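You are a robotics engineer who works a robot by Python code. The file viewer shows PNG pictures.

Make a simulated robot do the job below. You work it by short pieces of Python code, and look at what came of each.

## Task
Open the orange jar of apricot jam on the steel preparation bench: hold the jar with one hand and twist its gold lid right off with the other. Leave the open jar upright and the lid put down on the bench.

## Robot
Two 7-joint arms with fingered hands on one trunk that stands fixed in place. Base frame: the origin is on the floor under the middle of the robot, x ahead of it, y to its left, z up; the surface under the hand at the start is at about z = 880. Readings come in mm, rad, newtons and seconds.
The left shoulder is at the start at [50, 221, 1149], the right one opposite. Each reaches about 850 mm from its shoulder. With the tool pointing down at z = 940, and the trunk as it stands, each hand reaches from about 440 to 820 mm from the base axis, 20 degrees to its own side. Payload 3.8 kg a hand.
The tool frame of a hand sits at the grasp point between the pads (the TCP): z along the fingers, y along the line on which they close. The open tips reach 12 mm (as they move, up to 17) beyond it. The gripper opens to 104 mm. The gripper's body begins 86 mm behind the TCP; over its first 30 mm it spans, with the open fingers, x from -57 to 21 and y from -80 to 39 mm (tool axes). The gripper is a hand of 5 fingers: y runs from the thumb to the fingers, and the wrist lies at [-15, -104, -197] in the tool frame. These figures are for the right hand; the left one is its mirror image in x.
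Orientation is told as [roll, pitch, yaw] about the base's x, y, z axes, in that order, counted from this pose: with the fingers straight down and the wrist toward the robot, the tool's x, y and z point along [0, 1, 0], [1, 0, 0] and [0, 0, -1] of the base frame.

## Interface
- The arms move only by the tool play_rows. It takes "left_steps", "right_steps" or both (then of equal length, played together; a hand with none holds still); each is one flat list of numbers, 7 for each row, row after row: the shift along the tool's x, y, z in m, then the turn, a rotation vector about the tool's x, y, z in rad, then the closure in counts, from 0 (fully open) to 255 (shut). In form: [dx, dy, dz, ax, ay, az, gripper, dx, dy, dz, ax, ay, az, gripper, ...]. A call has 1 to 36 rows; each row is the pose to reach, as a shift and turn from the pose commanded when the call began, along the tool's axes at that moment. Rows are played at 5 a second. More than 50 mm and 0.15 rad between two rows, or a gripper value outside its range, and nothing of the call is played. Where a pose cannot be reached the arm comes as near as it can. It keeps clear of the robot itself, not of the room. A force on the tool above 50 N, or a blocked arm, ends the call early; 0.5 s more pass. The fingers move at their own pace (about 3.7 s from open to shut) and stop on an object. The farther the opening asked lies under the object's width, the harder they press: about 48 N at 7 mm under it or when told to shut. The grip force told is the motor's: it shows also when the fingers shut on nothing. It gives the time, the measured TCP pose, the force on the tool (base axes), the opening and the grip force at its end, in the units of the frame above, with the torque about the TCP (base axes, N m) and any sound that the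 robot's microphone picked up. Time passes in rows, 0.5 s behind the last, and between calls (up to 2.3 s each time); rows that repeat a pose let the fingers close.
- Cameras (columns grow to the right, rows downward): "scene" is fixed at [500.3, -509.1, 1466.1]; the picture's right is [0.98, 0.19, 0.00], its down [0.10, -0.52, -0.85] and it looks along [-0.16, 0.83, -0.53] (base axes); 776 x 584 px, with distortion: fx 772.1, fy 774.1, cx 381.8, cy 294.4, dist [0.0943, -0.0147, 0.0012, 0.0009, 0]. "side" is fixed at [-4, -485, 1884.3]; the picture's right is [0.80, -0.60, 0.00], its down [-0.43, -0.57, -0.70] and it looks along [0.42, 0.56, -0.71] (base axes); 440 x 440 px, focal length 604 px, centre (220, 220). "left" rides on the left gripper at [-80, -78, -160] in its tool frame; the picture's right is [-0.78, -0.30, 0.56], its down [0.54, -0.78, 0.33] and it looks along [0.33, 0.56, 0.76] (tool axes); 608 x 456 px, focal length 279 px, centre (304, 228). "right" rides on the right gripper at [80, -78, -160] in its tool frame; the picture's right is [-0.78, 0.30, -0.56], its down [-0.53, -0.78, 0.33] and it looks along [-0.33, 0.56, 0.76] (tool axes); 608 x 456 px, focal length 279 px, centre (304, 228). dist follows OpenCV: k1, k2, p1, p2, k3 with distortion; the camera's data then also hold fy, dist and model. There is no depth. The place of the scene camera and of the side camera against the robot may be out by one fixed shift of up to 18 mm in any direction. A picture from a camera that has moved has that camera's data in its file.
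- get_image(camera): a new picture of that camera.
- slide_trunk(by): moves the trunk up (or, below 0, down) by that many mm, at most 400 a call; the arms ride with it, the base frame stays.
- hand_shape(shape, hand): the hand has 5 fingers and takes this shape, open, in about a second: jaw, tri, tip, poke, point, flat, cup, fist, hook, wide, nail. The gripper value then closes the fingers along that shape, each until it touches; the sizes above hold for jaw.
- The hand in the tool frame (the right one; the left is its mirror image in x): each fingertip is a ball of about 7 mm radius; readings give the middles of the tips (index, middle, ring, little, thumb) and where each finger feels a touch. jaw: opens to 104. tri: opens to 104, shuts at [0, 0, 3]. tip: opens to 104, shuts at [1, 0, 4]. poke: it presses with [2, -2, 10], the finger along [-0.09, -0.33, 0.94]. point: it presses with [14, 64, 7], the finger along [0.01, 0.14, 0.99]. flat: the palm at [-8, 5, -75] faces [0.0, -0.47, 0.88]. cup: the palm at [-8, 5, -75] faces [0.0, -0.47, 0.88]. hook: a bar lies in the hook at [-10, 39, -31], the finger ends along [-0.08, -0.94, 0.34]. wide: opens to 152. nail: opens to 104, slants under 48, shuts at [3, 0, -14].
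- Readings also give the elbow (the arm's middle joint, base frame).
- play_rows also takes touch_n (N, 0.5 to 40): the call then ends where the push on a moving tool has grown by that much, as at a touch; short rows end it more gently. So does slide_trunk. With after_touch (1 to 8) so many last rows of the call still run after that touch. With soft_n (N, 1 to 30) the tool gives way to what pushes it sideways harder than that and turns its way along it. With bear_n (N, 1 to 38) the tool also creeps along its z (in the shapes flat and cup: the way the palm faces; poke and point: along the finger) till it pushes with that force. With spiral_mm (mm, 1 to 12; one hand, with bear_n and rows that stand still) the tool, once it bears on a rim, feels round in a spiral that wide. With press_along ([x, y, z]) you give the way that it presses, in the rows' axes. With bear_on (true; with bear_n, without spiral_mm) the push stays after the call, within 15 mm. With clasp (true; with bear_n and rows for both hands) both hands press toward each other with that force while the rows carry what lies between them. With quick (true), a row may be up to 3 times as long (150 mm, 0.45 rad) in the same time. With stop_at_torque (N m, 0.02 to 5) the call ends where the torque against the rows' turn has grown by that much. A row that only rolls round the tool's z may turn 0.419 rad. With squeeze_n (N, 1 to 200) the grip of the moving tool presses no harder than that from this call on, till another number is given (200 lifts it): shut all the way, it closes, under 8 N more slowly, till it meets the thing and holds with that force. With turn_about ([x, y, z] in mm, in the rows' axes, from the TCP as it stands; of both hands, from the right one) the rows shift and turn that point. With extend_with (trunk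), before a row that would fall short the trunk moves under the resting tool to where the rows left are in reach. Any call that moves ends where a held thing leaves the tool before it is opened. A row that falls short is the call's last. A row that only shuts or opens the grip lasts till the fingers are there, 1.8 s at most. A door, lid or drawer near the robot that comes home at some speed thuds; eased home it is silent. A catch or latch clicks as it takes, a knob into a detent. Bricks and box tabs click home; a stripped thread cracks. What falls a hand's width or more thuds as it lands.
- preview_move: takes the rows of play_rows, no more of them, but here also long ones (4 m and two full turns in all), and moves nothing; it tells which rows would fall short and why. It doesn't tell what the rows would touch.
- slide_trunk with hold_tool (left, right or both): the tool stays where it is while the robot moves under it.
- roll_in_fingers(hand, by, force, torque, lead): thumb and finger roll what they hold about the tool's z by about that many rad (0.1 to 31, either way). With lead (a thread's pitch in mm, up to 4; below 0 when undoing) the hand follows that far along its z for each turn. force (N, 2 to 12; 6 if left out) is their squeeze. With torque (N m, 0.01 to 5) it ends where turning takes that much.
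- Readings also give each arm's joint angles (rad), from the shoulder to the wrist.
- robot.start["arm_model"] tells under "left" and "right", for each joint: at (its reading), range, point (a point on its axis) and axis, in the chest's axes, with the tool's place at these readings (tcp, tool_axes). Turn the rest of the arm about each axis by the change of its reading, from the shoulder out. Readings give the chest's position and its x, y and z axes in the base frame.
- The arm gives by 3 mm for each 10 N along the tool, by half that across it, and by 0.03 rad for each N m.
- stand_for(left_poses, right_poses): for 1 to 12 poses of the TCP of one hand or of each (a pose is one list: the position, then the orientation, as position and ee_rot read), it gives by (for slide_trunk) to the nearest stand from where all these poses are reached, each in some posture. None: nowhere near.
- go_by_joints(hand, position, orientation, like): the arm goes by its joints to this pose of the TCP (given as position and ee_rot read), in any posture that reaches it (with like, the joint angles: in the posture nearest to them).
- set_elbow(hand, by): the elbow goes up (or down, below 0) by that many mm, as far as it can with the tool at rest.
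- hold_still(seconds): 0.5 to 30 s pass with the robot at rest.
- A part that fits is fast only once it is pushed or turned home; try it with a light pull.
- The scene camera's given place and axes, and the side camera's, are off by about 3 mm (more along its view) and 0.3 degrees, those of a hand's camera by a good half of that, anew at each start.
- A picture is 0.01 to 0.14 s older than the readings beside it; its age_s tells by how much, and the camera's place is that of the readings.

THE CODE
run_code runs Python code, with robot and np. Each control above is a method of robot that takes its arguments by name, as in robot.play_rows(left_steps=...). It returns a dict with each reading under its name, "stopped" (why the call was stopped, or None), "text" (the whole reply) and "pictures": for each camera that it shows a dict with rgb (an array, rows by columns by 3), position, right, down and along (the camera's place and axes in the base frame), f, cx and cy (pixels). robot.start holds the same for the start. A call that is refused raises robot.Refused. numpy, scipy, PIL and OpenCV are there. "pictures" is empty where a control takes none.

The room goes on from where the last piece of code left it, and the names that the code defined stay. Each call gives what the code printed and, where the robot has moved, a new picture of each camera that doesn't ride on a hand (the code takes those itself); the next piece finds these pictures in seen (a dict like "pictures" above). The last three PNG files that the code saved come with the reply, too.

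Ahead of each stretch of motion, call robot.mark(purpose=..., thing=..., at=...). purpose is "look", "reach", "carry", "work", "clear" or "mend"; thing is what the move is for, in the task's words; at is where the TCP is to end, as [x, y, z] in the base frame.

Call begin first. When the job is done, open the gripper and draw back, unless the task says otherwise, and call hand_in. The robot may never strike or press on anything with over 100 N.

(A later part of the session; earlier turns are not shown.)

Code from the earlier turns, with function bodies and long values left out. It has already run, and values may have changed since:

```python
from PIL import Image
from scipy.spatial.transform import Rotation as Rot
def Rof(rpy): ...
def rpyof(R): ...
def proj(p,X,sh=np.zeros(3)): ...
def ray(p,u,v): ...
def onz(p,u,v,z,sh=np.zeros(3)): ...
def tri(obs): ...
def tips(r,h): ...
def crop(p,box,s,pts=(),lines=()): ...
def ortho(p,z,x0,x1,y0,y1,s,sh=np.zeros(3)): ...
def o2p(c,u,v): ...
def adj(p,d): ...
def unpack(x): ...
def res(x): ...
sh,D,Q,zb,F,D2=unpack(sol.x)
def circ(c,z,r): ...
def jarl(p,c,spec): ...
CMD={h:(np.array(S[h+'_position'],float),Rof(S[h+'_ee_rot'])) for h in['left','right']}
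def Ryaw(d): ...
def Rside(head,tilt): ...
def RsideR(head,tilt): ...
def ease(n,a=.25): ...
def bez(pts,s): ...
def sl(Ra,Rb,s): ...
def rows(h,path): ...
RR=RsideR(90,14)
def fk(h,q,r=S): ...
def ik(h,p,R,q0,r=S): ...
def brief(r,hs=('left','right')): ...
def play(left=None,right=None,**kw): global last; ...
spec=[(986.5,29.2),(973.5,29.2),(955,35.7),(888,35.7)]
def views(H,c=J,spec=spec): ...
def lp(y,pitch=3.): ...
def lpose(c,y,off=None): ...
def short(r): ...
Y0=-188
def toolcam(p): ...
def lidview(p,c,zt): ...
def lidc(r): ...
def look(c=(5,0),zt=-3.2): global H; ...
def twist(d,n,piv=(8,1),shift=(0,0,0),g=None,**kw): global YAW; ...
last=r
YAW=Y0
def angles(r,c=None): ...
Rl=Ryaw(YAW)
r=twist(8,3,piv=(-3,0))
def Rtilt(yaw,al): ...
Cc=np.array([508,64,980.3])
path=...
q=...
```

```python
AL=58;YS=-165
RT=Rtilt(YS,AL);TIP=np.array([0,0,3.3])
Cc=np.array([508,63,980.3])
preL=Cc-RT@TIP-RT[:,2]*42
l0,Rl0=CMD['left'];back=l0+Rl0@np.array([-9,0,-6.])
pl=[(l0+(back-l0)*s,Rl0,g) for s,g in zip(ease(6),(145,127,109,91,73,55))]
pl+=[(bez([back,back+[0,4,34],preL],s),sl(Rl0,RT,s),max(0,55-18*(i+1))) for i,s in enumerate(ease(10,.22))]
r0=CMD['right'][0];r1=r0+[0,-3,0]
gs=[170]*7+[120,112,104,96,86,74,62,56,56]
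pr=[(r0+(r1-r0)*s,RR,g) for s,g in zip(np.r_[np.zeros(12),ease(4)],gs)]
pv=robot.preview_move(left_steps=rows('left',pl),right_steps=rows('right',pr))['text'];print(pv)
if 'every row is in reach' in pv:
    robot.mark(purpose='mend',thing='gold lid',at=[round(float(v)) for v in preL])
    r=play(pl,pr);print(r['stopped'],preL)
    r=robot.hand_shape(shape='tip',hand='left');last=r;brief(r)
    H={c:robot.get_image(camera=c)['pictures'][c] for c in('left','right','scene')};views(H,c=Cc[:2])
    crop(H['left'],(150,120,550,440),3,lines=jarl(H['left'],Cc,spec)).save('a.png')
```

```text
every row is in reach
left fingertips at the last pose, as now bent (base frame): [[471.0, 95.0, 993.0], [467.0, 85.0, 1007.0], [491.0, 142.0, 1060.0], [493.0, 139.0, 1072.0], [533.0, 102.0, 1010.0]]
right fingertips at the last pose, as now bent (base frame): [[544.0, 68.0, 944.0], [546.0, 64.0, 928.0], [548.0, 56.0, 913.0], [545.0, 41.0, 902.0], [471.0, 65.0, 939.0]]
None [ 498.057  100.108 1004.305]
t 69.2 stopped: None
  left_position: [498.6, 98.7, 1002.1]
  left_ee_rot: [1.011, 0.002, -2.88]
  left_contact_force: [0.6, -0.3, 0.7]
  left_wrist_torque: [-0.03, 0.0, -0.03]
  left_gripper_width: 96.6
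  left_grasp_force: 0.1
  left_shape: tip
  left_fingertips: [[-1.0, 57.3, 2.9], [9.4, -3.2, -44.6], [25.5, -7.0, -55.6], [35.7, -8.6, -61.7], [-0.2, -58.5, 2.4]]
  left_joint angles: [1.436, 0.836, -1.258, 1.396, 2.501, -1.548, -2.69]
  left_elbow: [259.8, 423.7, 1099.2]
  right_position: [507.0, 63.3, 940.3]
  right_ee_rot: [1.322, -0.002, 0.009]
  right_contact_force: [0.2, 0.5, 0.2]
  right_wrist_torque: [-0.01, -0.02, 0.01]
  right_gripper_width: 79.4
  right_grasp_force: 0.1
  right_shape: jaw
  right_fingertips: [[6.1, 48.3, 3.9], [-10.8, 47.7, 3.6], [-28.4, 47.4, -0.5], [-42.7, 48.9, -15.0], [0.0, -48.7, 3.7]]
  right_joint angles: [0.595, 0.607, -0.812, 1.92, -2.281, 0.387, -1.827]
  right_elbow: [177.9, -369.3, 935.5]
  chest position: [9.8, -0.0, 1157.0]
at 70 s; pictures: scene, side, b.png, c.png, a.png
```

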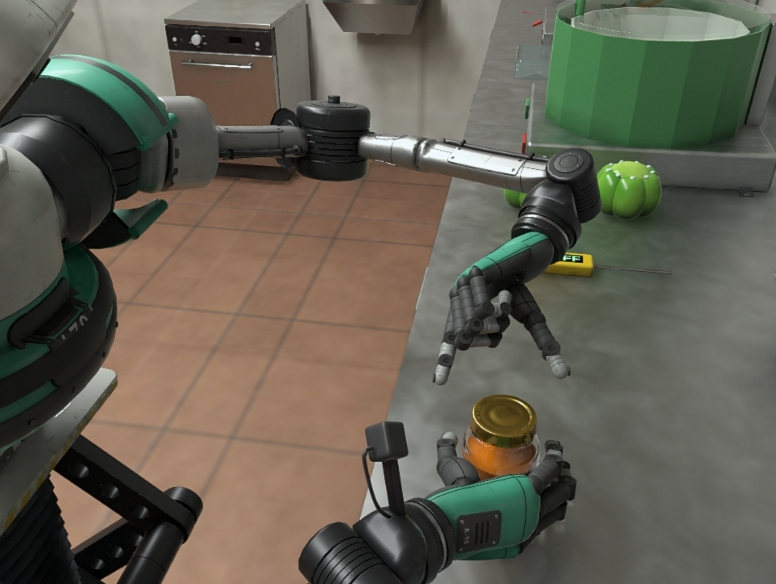

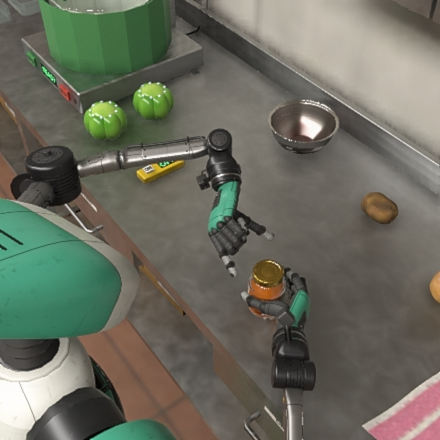

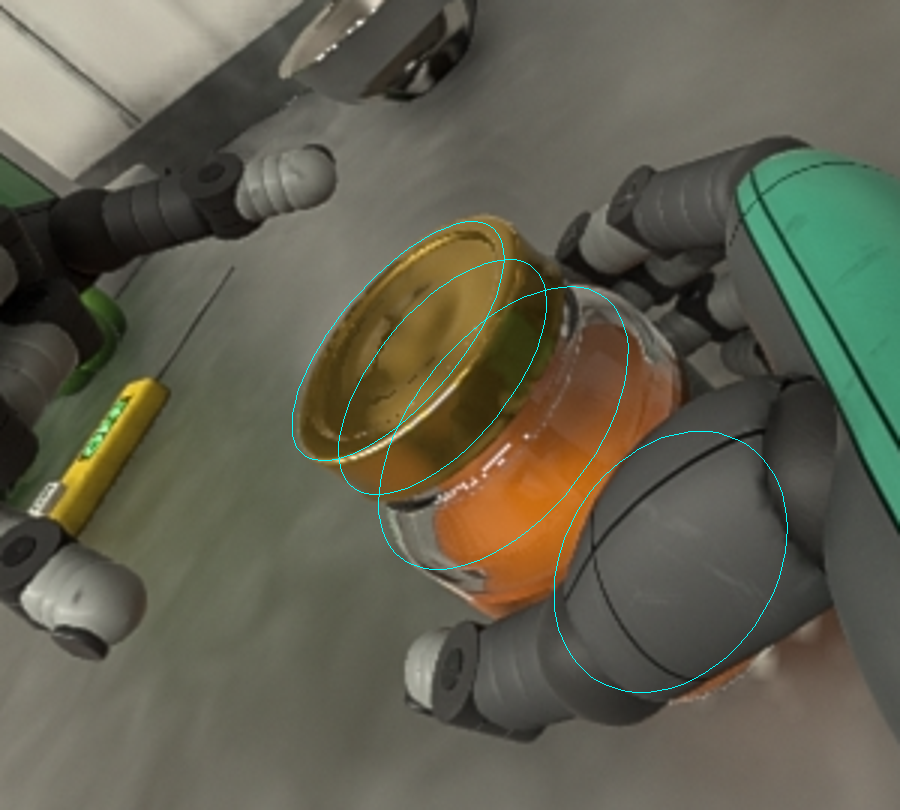

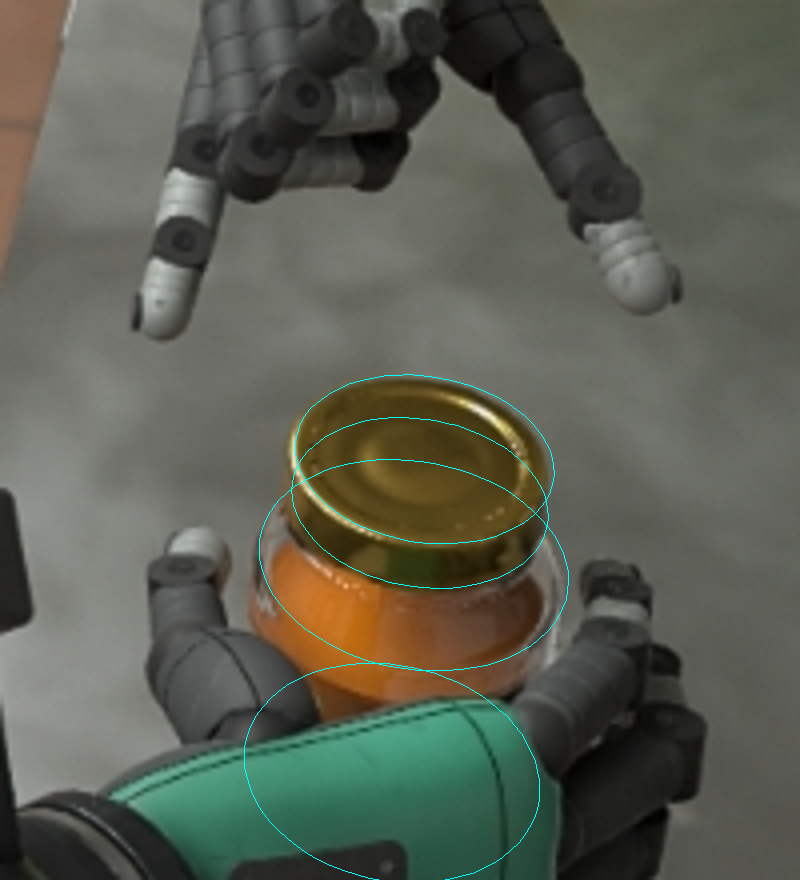

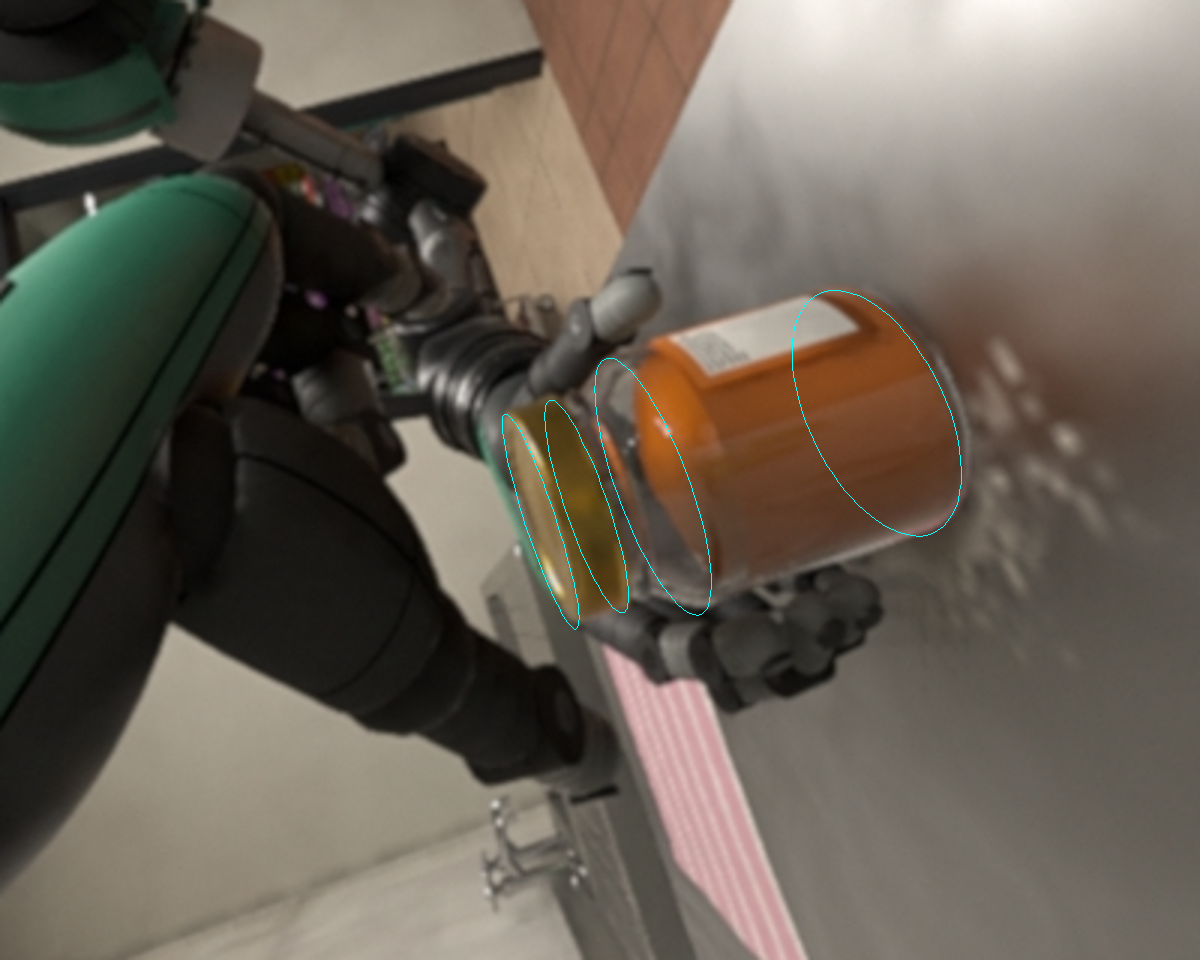

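```python
Cc=np.array([506.6,62.0,980.6])
l0=CMD['left'][0];l1=Cc-RT@TIP
r0=CMD['right'][0];r1=r0+[0,-4,0]
gs=[58,64,78,94,110,126,142,158,170,170]
pr=[(r0+(r1-r0)*s,RR,g) for s,g in zip(np.r_[ease(3),np.ones(7)],gs)]
pl=[(l0+(l1-l0)*s,RT,88*s) for s in ease(10)]
robot.mark(purpose='reach',thing='gold lid',at=[round(float(v)) for v in l1])
r=play(pl,pr);print(l1);short(r)
HS=[]
def look2(c):
    global H
    H={c_:robot.get_image(camera=c_)['pictures'][c_] for c_ in('left','right','scene','side')};HS.append((last,H))
    T=tips(last,'left')[[0,4]];print('tips',T,T.mean(0))
    sp=spec[:2]
    crop(H['left'],(240,160,520,400),4,pts=proj(H['left'],T),lines=jarl(H['left'],c,sp)).save('a.png')
    crop(H['right'],(170,150,390,370),4,pts=proj(H['right'],T),lines=jarl(H['right'],c,sp)).save('b.png')
    Q2=adj(H['scene'],D2[0]);Q3=adj(H['side'],D2[1])
    Image.fromarray(np.hstack([crop(Q2,(430,350,580,500),5,pts=proj(Q2,T),lines=jarl(Q2,c,sp)),crop(Q3,(230,240,305,315),10,pts=proj(Q3,T),lines=jarl(Q3,c,sp))])).save('c.png')
look2(Cc)
```

```text
[505.876  64.703 982.349]
t 72.5 None []
  left [506.6, 64.0, 979.9] [  57.8    0.2 -165. ] F [-0.1, -0.3, -1.1] T [-0.01, -0.02, -0.02] w 70.7 0.0
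     tips [[0.5, 42.3, 3.8], [9.4, -4.6, -46.8], [24.9, -7.5, -55.9], [37.2, -8.8, -61.0], [0.2, -43.2, 3.0]]
     touch None
  right [507.6, 58.6, 940.4] [75.5 -0.1  0.4] F [0.4, -0.3, 0.7] T [-0.11, -0.05, 0.04] w 51.4 48.3
     tips [[6.3, 39.8, 4.1], [-11.3, 41.0, 4.3], [-28.0, 40.2, 0.0], [-41.4, 38.9, -11.5], [0.8, -35.8, 2.8]]
     touch [[5.1, 37.8, 1.1], [-10.7, 36.6, 3.8], [-26.5, 35.2, 0.9], None, [0.0, -33.5, 0.2]]
tips [[466.659  49.658 978.172]
 [549.01   72.66  978.601]] [507.834  61.159 978.386]
at 72 s; pictures: scene, side, a.png, b.png, c.png
```

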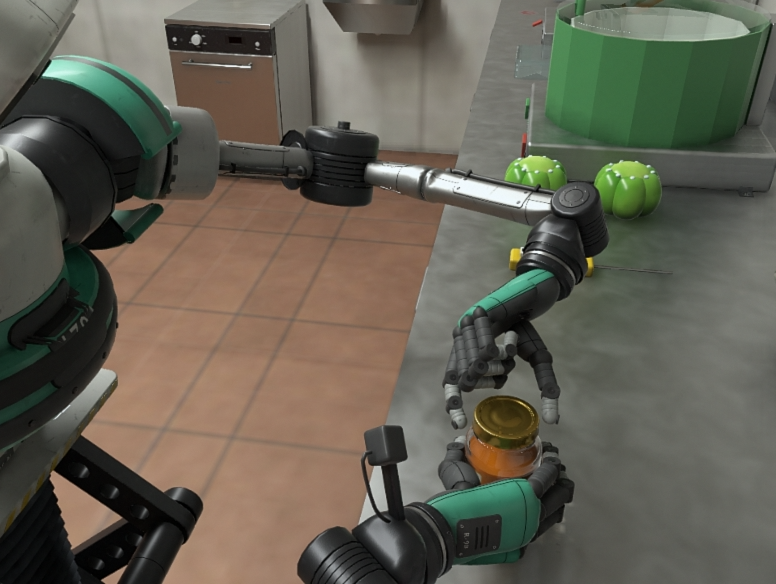

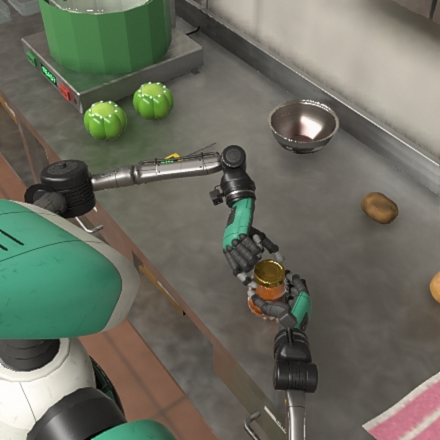

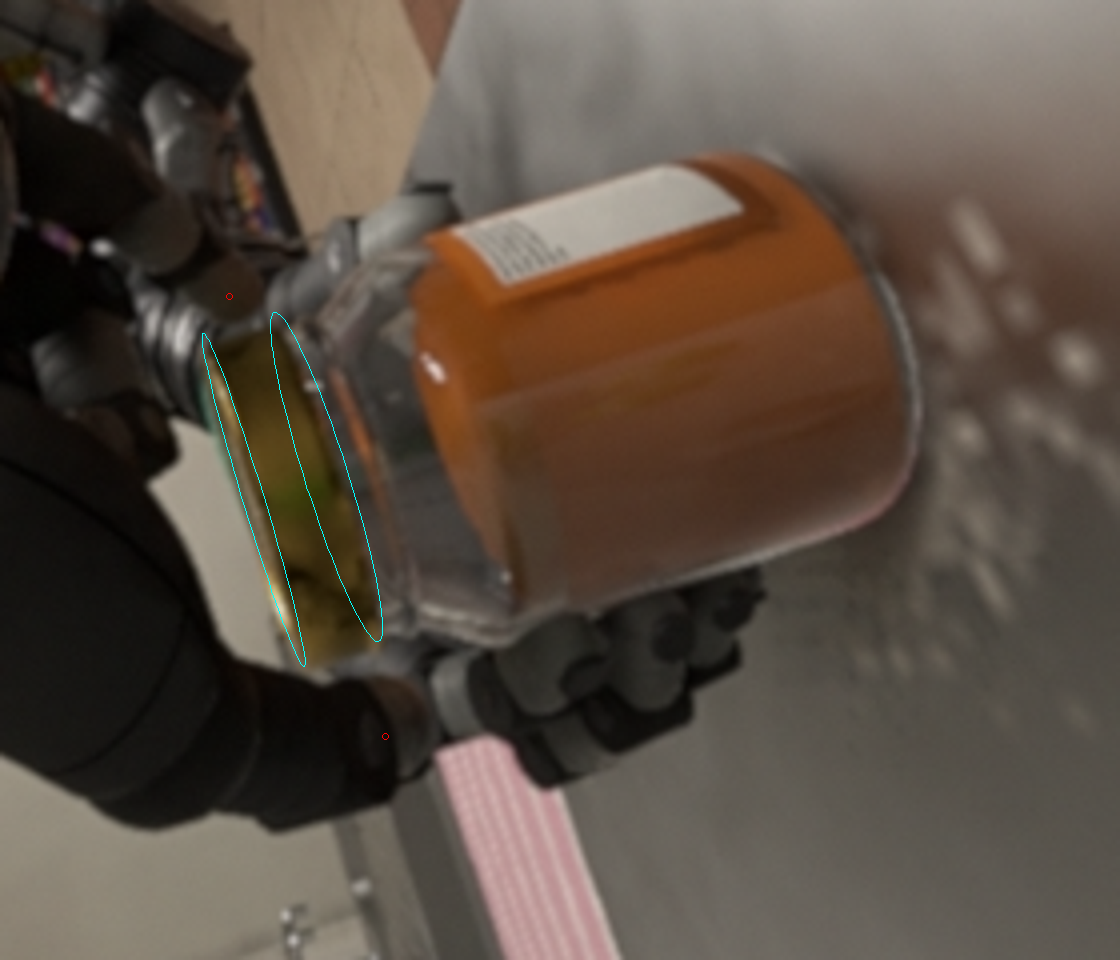

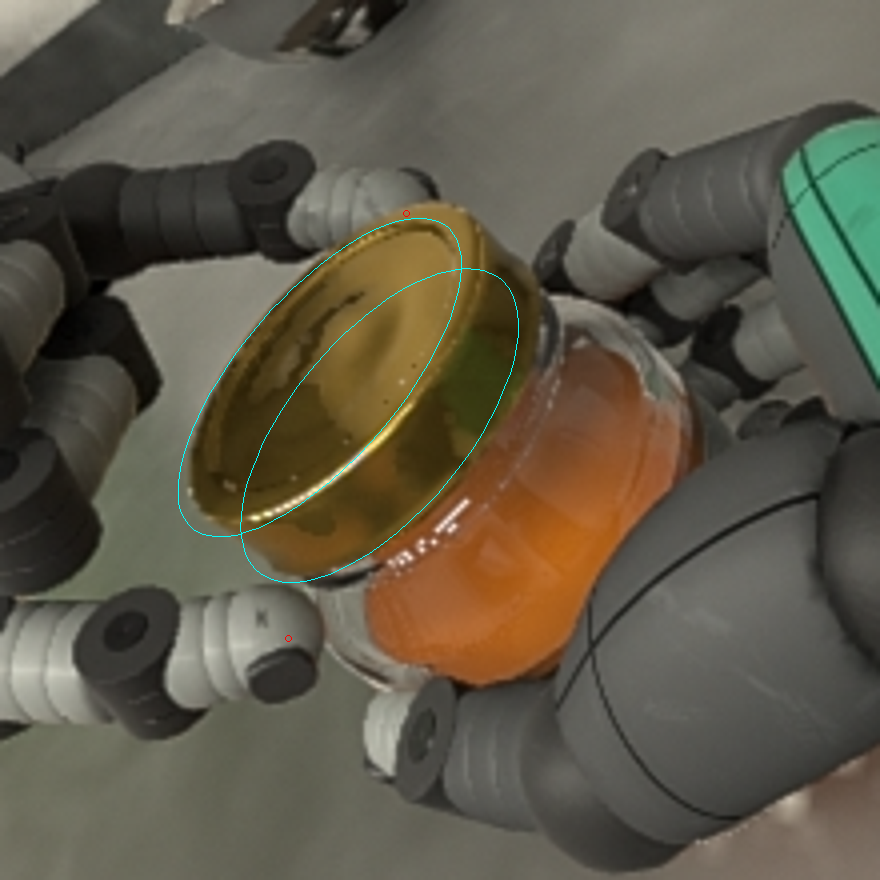

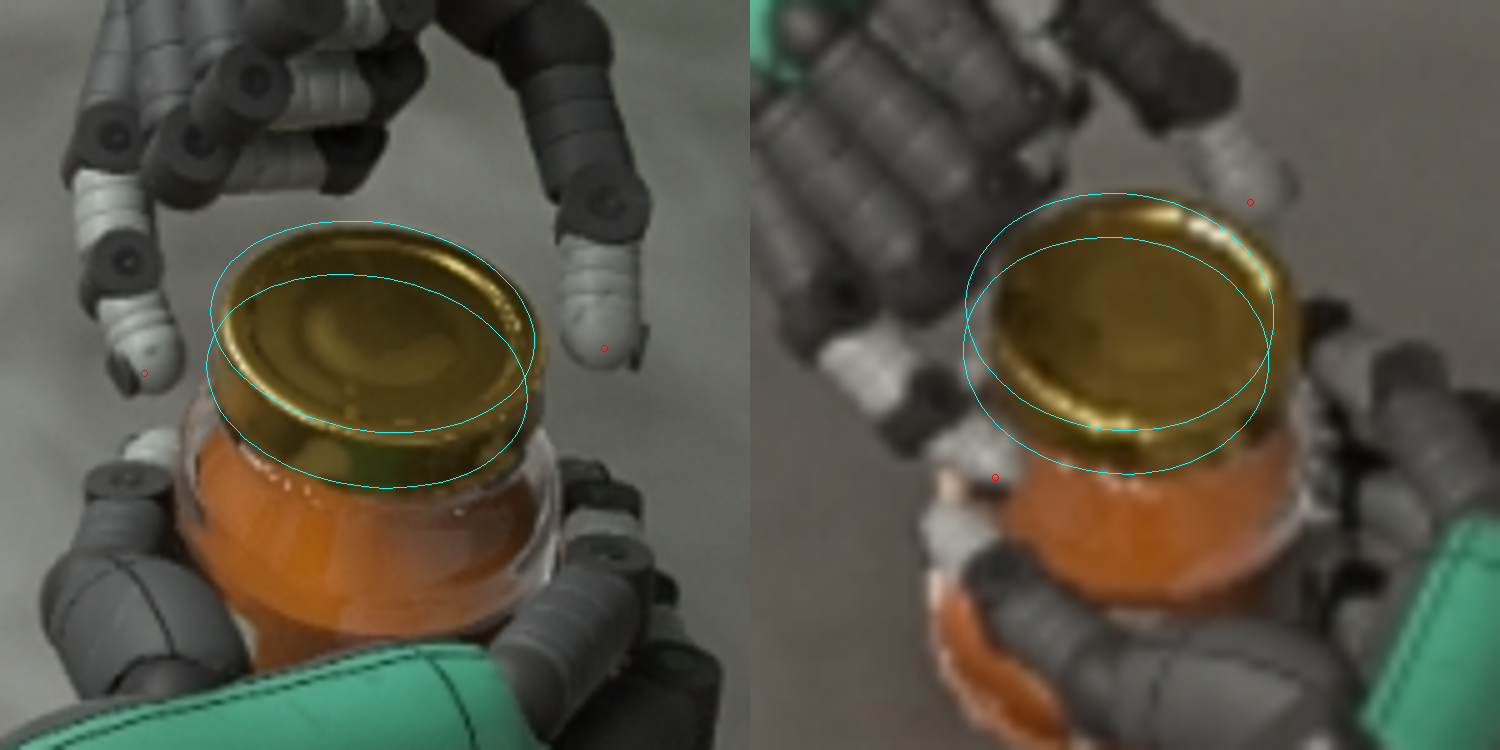

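```python
l0=CMD['left'][0];l1=l0+[1.8,-1.3,1.2]
G=205
r=play([(l1,RT,G)]*7);short(r)
Cc=np.array([509.3,60.7,980.3]);look2(Cc)
```

```text
t 74.3 None []
  left [511.9, 64.2, 980.3] [  57.7    0.7 -164.5] F [7.3, 0.6, -0.1] T [0.08, -0.24, 0.16] w 43.3 48.2
     tips [[-0.5, 40.6, 1.3], [8.7, -3.4, -58.8], [25.5, -5.6, -64.2], [36.0, -7.0, -70.1], [-0.7, -27.1, 1.7]]
     touch [[-0.4, 37.2, 0.4], None, None, None, [-0.4, -22.2, 1.6]]
  right [504.3, 59.4, 940.1] [75.9 -0.2  0.4] F [-7.3, -0.5, 1.0] T [-0.07, -0.12, -0.1] w 51.1 48.2
     tips [[7.1, 39.0, 3.8], [-10.8, 40.4, 4.2], [-27.0, 38.6, -0.4], [-42.5, 41.0, -12.4], [0.8, -37.6, 2.4]]
     touch [[7.3, 36.3, 0.9], [-10.8, 36.7, 4.2], [-26.3, 35.7, 0.5], None, [1.5, -34.2, -1.2]]
tips [[473.015  52.551 978.696]
 [538.313  70.424 979.125]] [505.664  61.487 978.91 ]
at 74 s; pictures: scene, side, a.png, b.png, c.png
```

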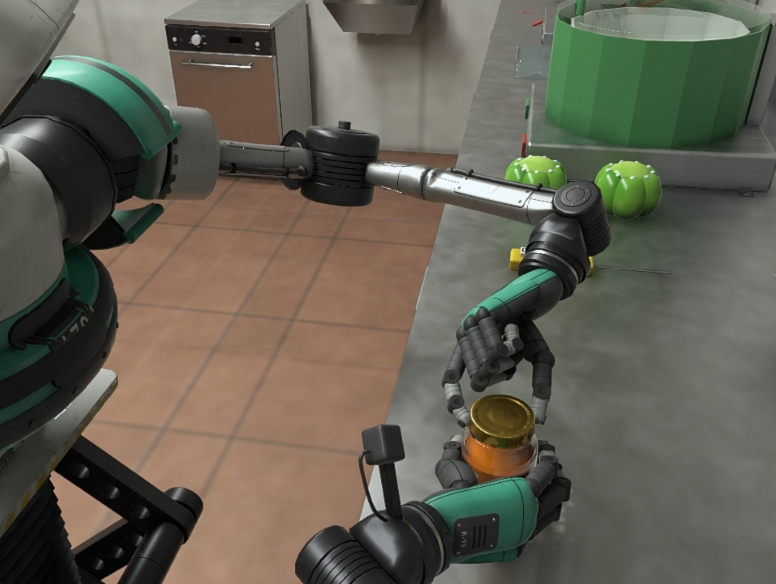

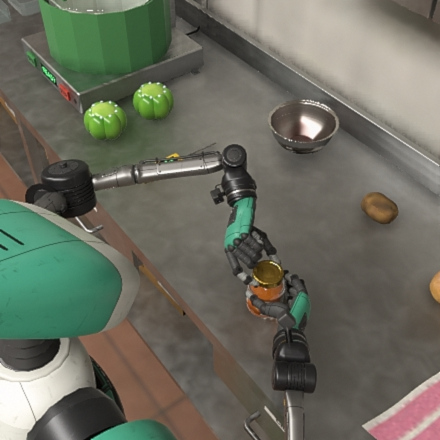

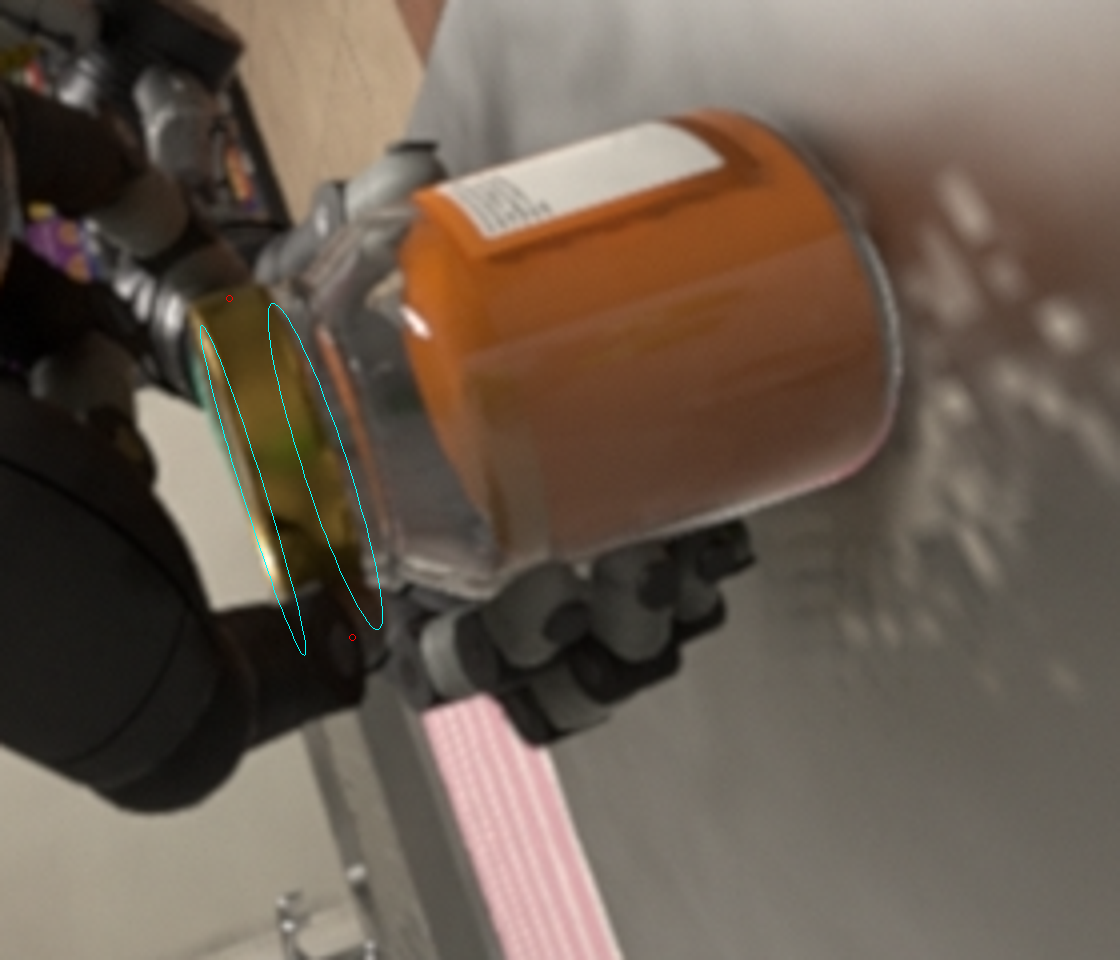

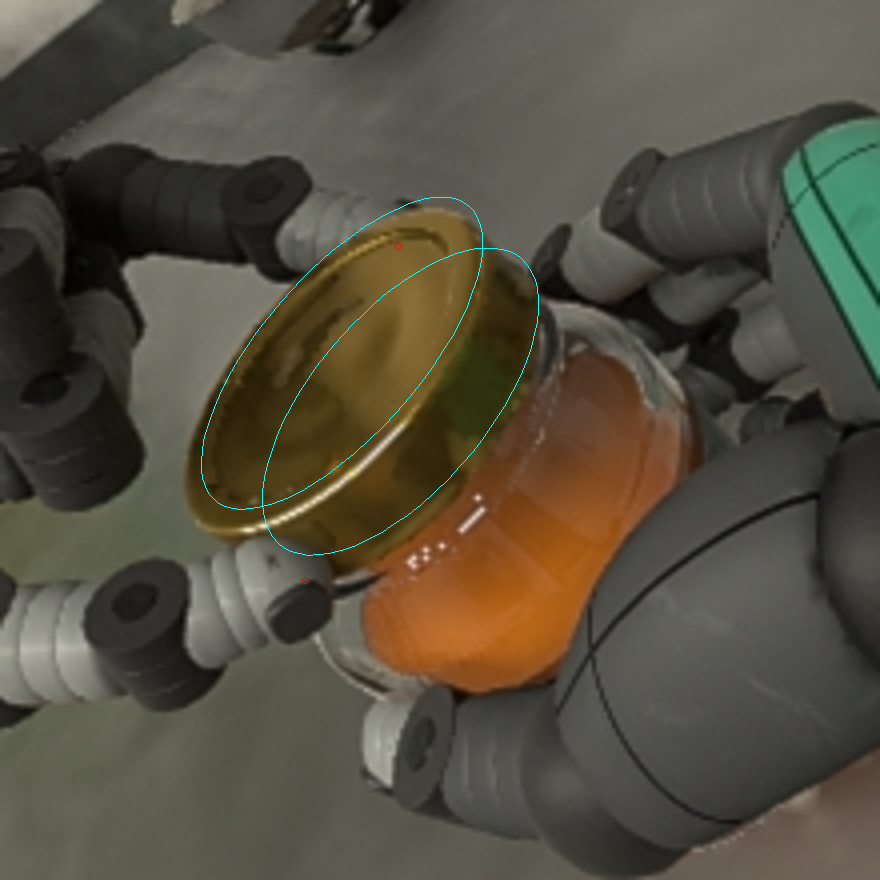

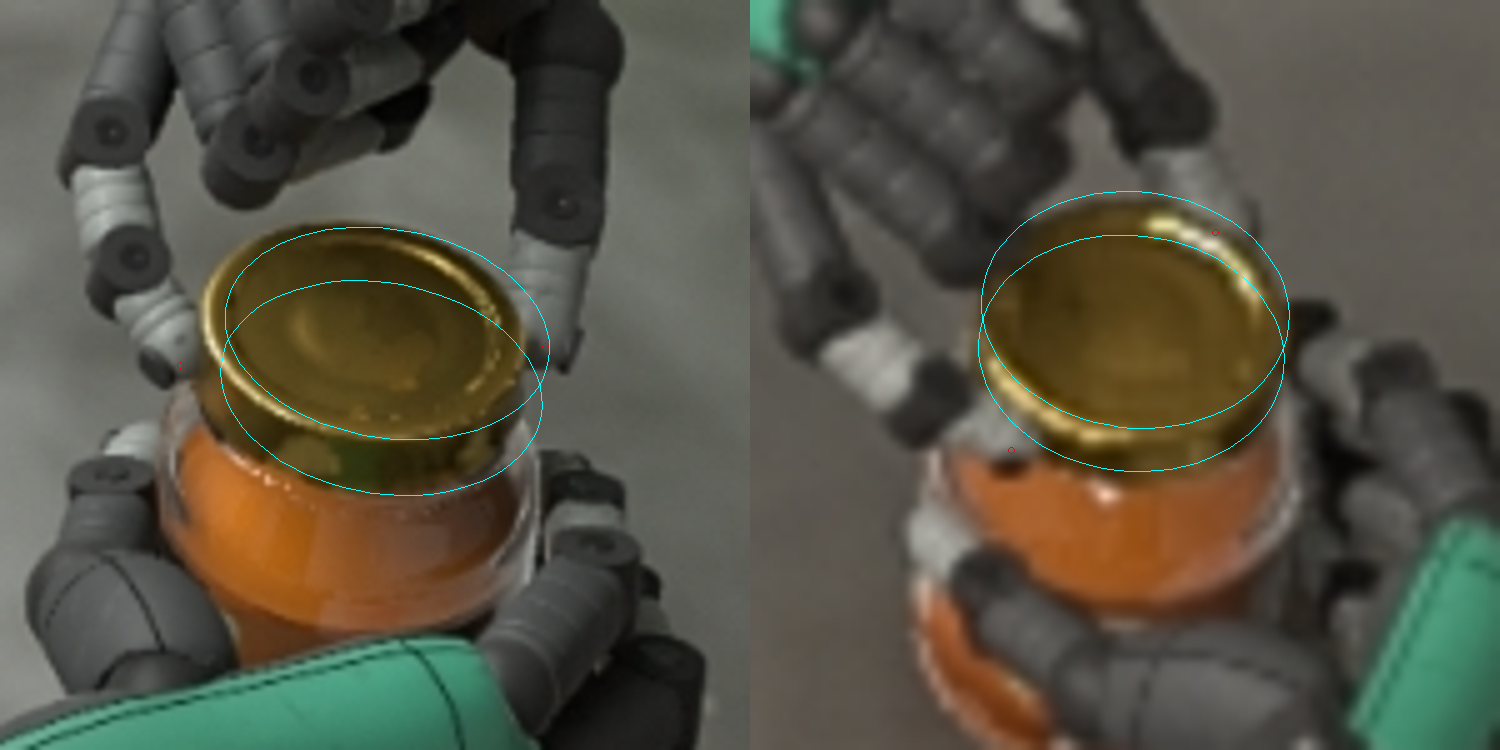

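```python
YAW=YS
def twist2(d,n,piv=(0,7.5,1.5),shift=(0,0,0),al2=None,**kw):
    global YAW,AL
    p0,Ra=CMD['left'];pv=np.array(piv,float);c=p0+Ra@pv;al2=AL if al2 is None else al2
    path=[]
    for s in ease(n,.25):
        R=Rtilt(YAW+d*s,AL+(al2-AL)*s);path.append((c+np.array(shift)*s-R@pv,R,G))
    r=play(path,**kw)
    if r['stopped']:
        y=np.degrees(r['left_ee_rot'][2]);YAW=y+360*round((YAW+d/2-y)/360)
    else: YAW+=d;AL=al2
    short(r);R=Rof(r['left_ee_rot']);m=R@np.array(r['left_fingertips'])[[0,4]].mean(0)/1000
    print('  yaw',YAW,'T about lid',np.array(r['left_wrist_torque'])-np.cross(m,r['left_contact_force']),'cmd',CMD['left'][0]);return r
robot.mark(purpose='work',thing='gold lid',at=[514,65,982])
r=twist2(10,4,shift=(6.5,1,0));look2(Cc)
```

```text
t 75.6 None []
  left [515.8, 66.9, 980.4] [  57.9    0.6 -155.2] F [2.5, 4.4, 0.0] T [0.05, -0.12, -0.15] w 42.6 48.2
     tips [[0.2, 45.2, -0.5], [9.1, -2.1, -58.6], [24.8, -3.7, -64.9], [36.8, -5.9, -71.2], [-0.3, -20.9, 0.4]]
     touch [[-1.0, 41.5, -0.7], None, None, None, [0.7, -15.9, 2.4]]
  right [506.2, 57.0, 940.3] [76.   0.1  0.6] F [-3.1, -2.6, 1.3] T [0.03, 0.04, 0.13] w 51.1 48.3
     tips [[7.1, 39.0, 3.8], [-10.8, 40.4, 4.2], [-27.0, 38.6, -0.4], [-42.5, 41.0, -12.4], [0.5, -37.3, 3.6]]
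     touch [[7.1, 35.9, 1.2], [-10.6, 36.1, 4.2], [-26.6, 34.8, 0.5], None, [0.6, -33.3, -0.2]]
  yaw -155 T about lid [ 0.049 -0.12  -0.114] cmd [513.52   65.556 983.549]
tips [[474.647  48.197 980.383]
 [534.845  75.519 980.142]] [504.746  61.858 980.263]
at 76 s; pictures: scene, side, a.png, b.png, c.png
```

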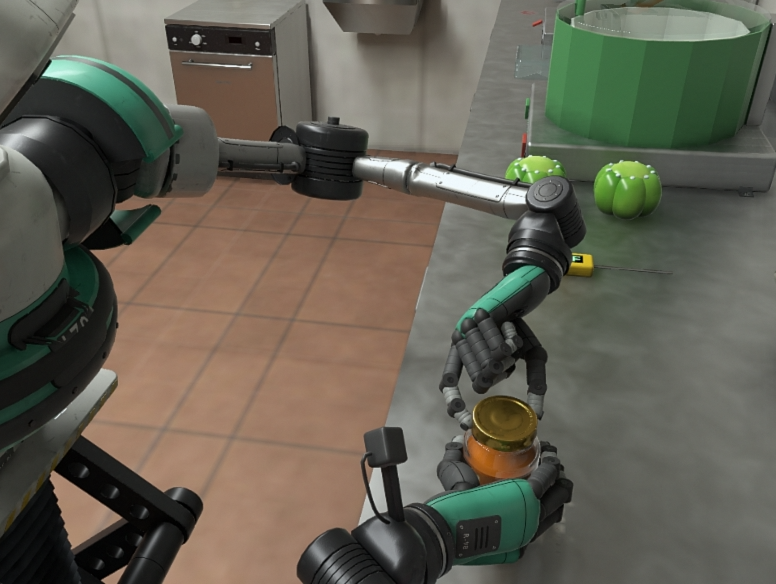

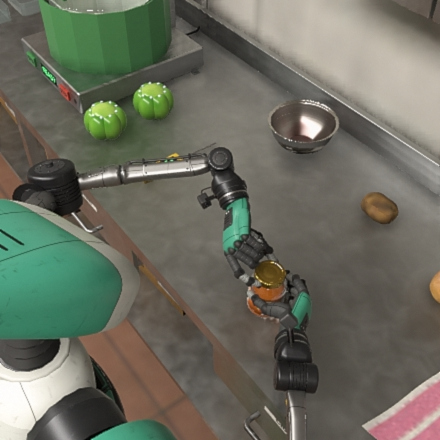

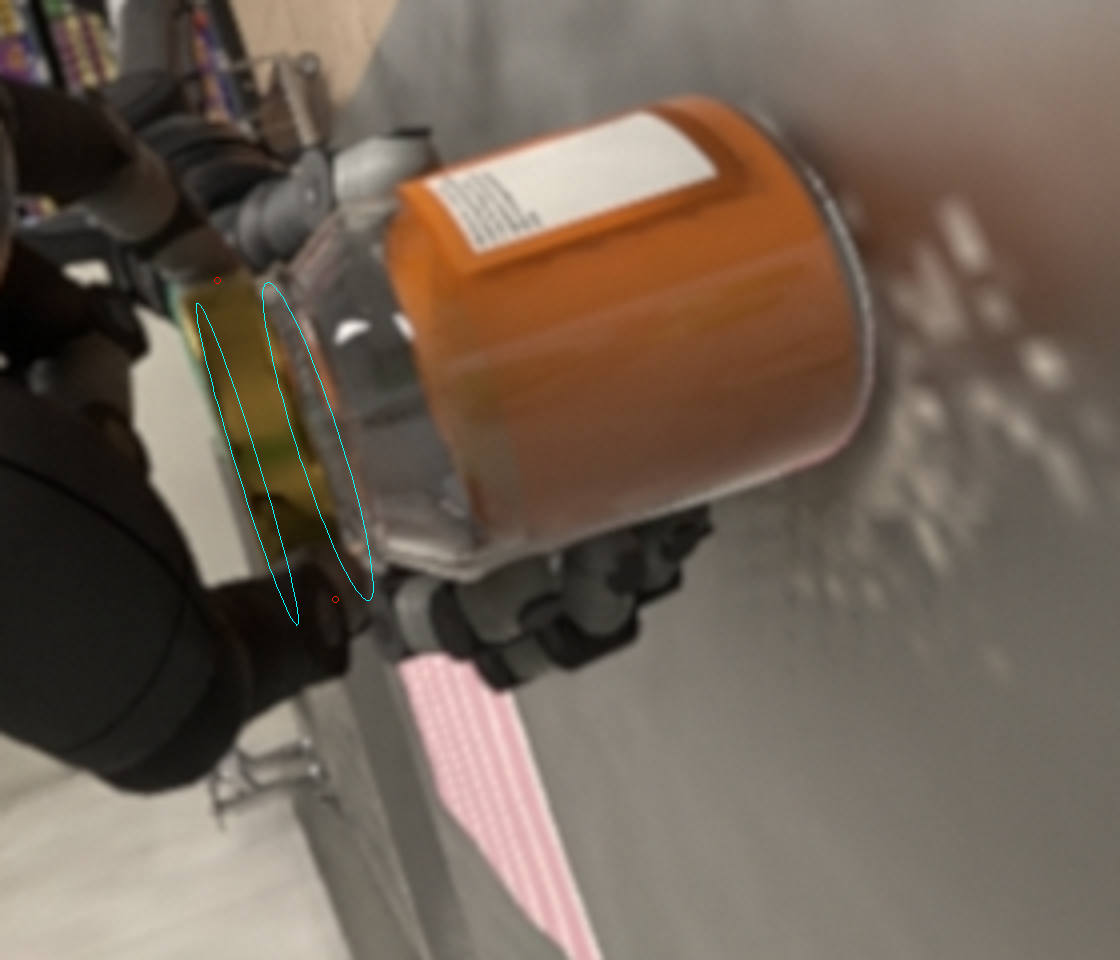

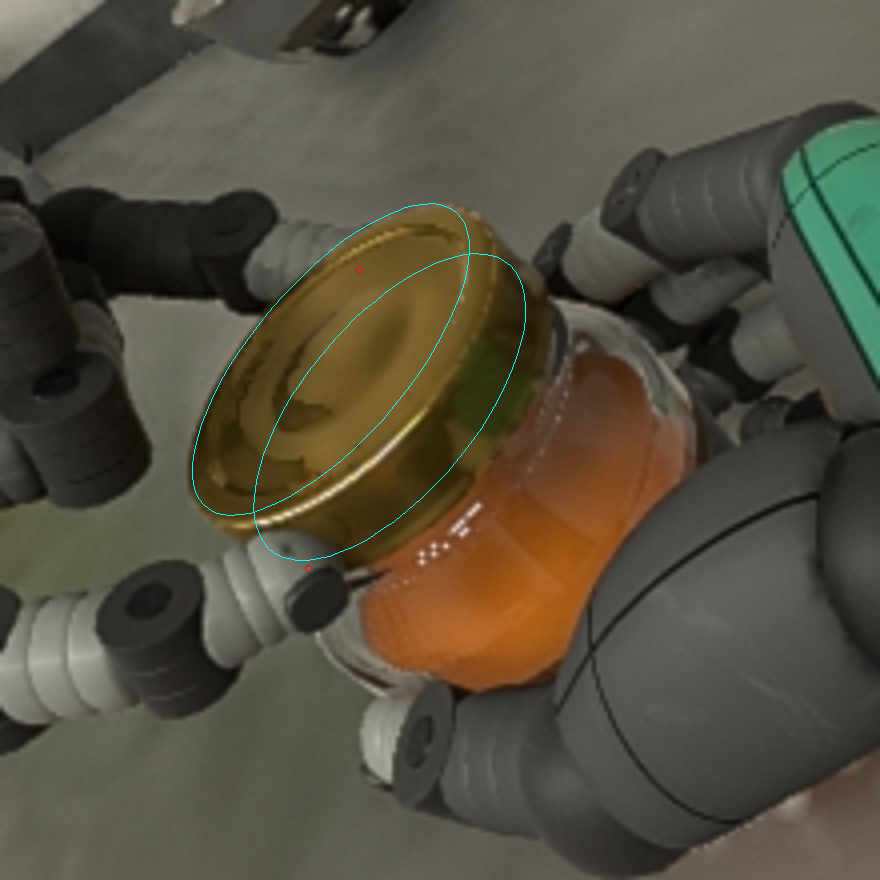

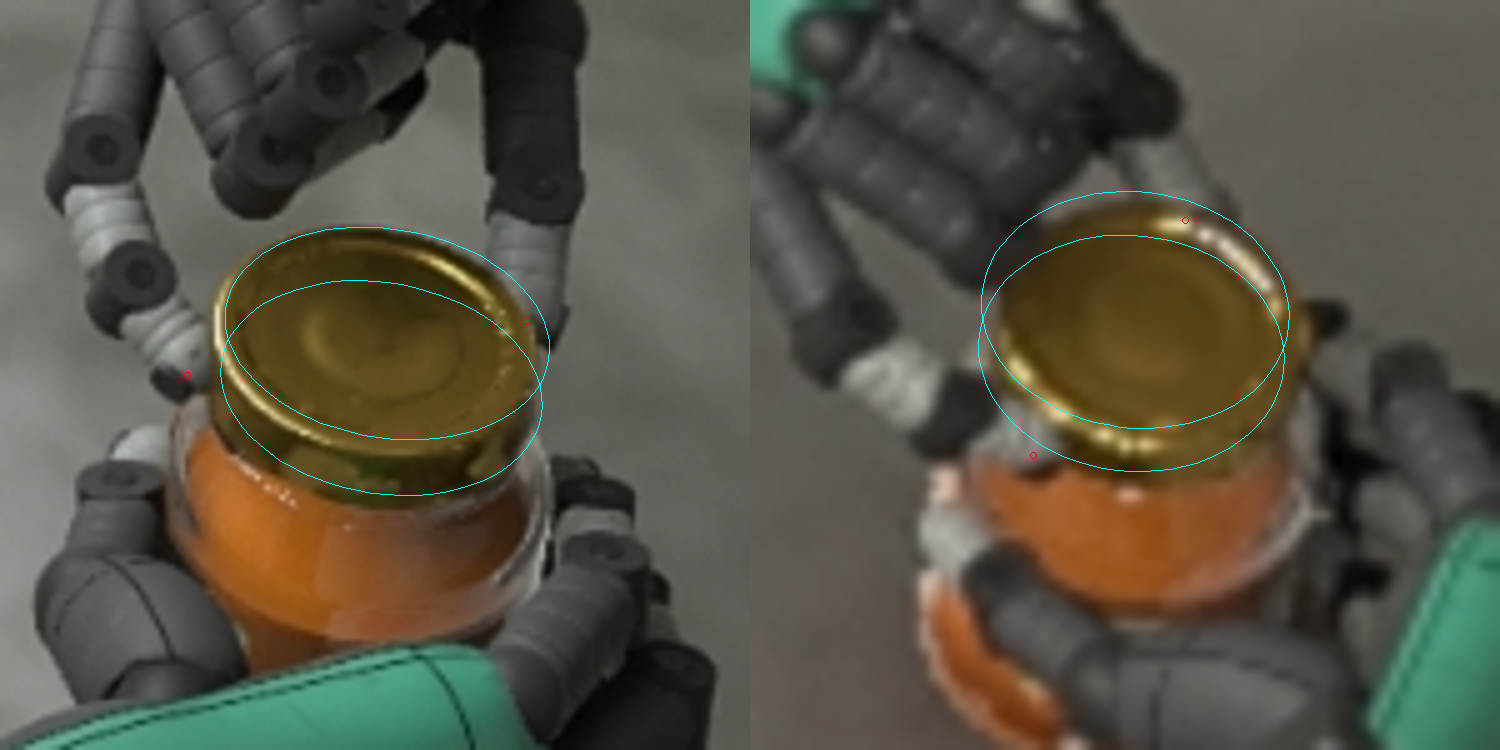

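```python
l0,Rl0=CMD['left']
mid=l0+Rl0@np.array([0,6,0]);l1=np.array([508.,58,1012])
pl=[(l0+(mid-l0)*s,Rl0,g) for s,g in zip(ease(5),(130,112,94,76,58))]
pl+=[(bez([mid,mid+[0,0,16],l1],s),sl(Rl0,Ryaw(Y0),s),max(0,58-18*(i+1))) for i,s in enumerate(ease(11,.22))]
robot.mark(purpose='mend',thing='gold lid',at=[508,58,1012])
r=play(pl);print(r['stopped'],r['t'])
if not r['stopped']:
    r=robot.hand_shape(shape='tri',hand='left');last=r
short(r)
H={c:robot.get_image(camera=c)['pictures'][c] for c in('left','right','scene')};views(H,c=np.array([509,59.]))
```

```text
None 80.1
t 81.1 None []
  left [509.2, 56.9, 1010.6] [ -0.1   0.2 172. ] F [-0.6, 0.0, -0.7] T [-0.01, 0.0, 0.01] w 95.1 0.0
     tips [[-9.0, 57.1, 2.9], [9.1, 55.9, 4.1], [24.8, -6.4, -54.9], [36.3, -8.2, -61.7], [-0.1, -59.5, 0.9]]
     touch None
  right [507.1, 58.5, 940.6] [75.6 -0.1  0.5] F [-0.6, 1.0, 1.1] T [-0.13, 0.0, -0.01] w 51.2 47.8
     tips [[6.1, 38.7, 4.0], [-10.1, 41.2, 3.9], [-27.7, 40.2, -0.2], [-42.4, 37.5, -11.1], [-0.2, -37.4, 3.2]]
     touch [[6.1, 37.3, 0.9], [-10.1, 37.4, 4.1], [-28.2, 35.1, 0.0], None, [0.5, -33.7, -1.7]]
at 82 s; pictures: scene, side, a.png, b.png, c.png
```

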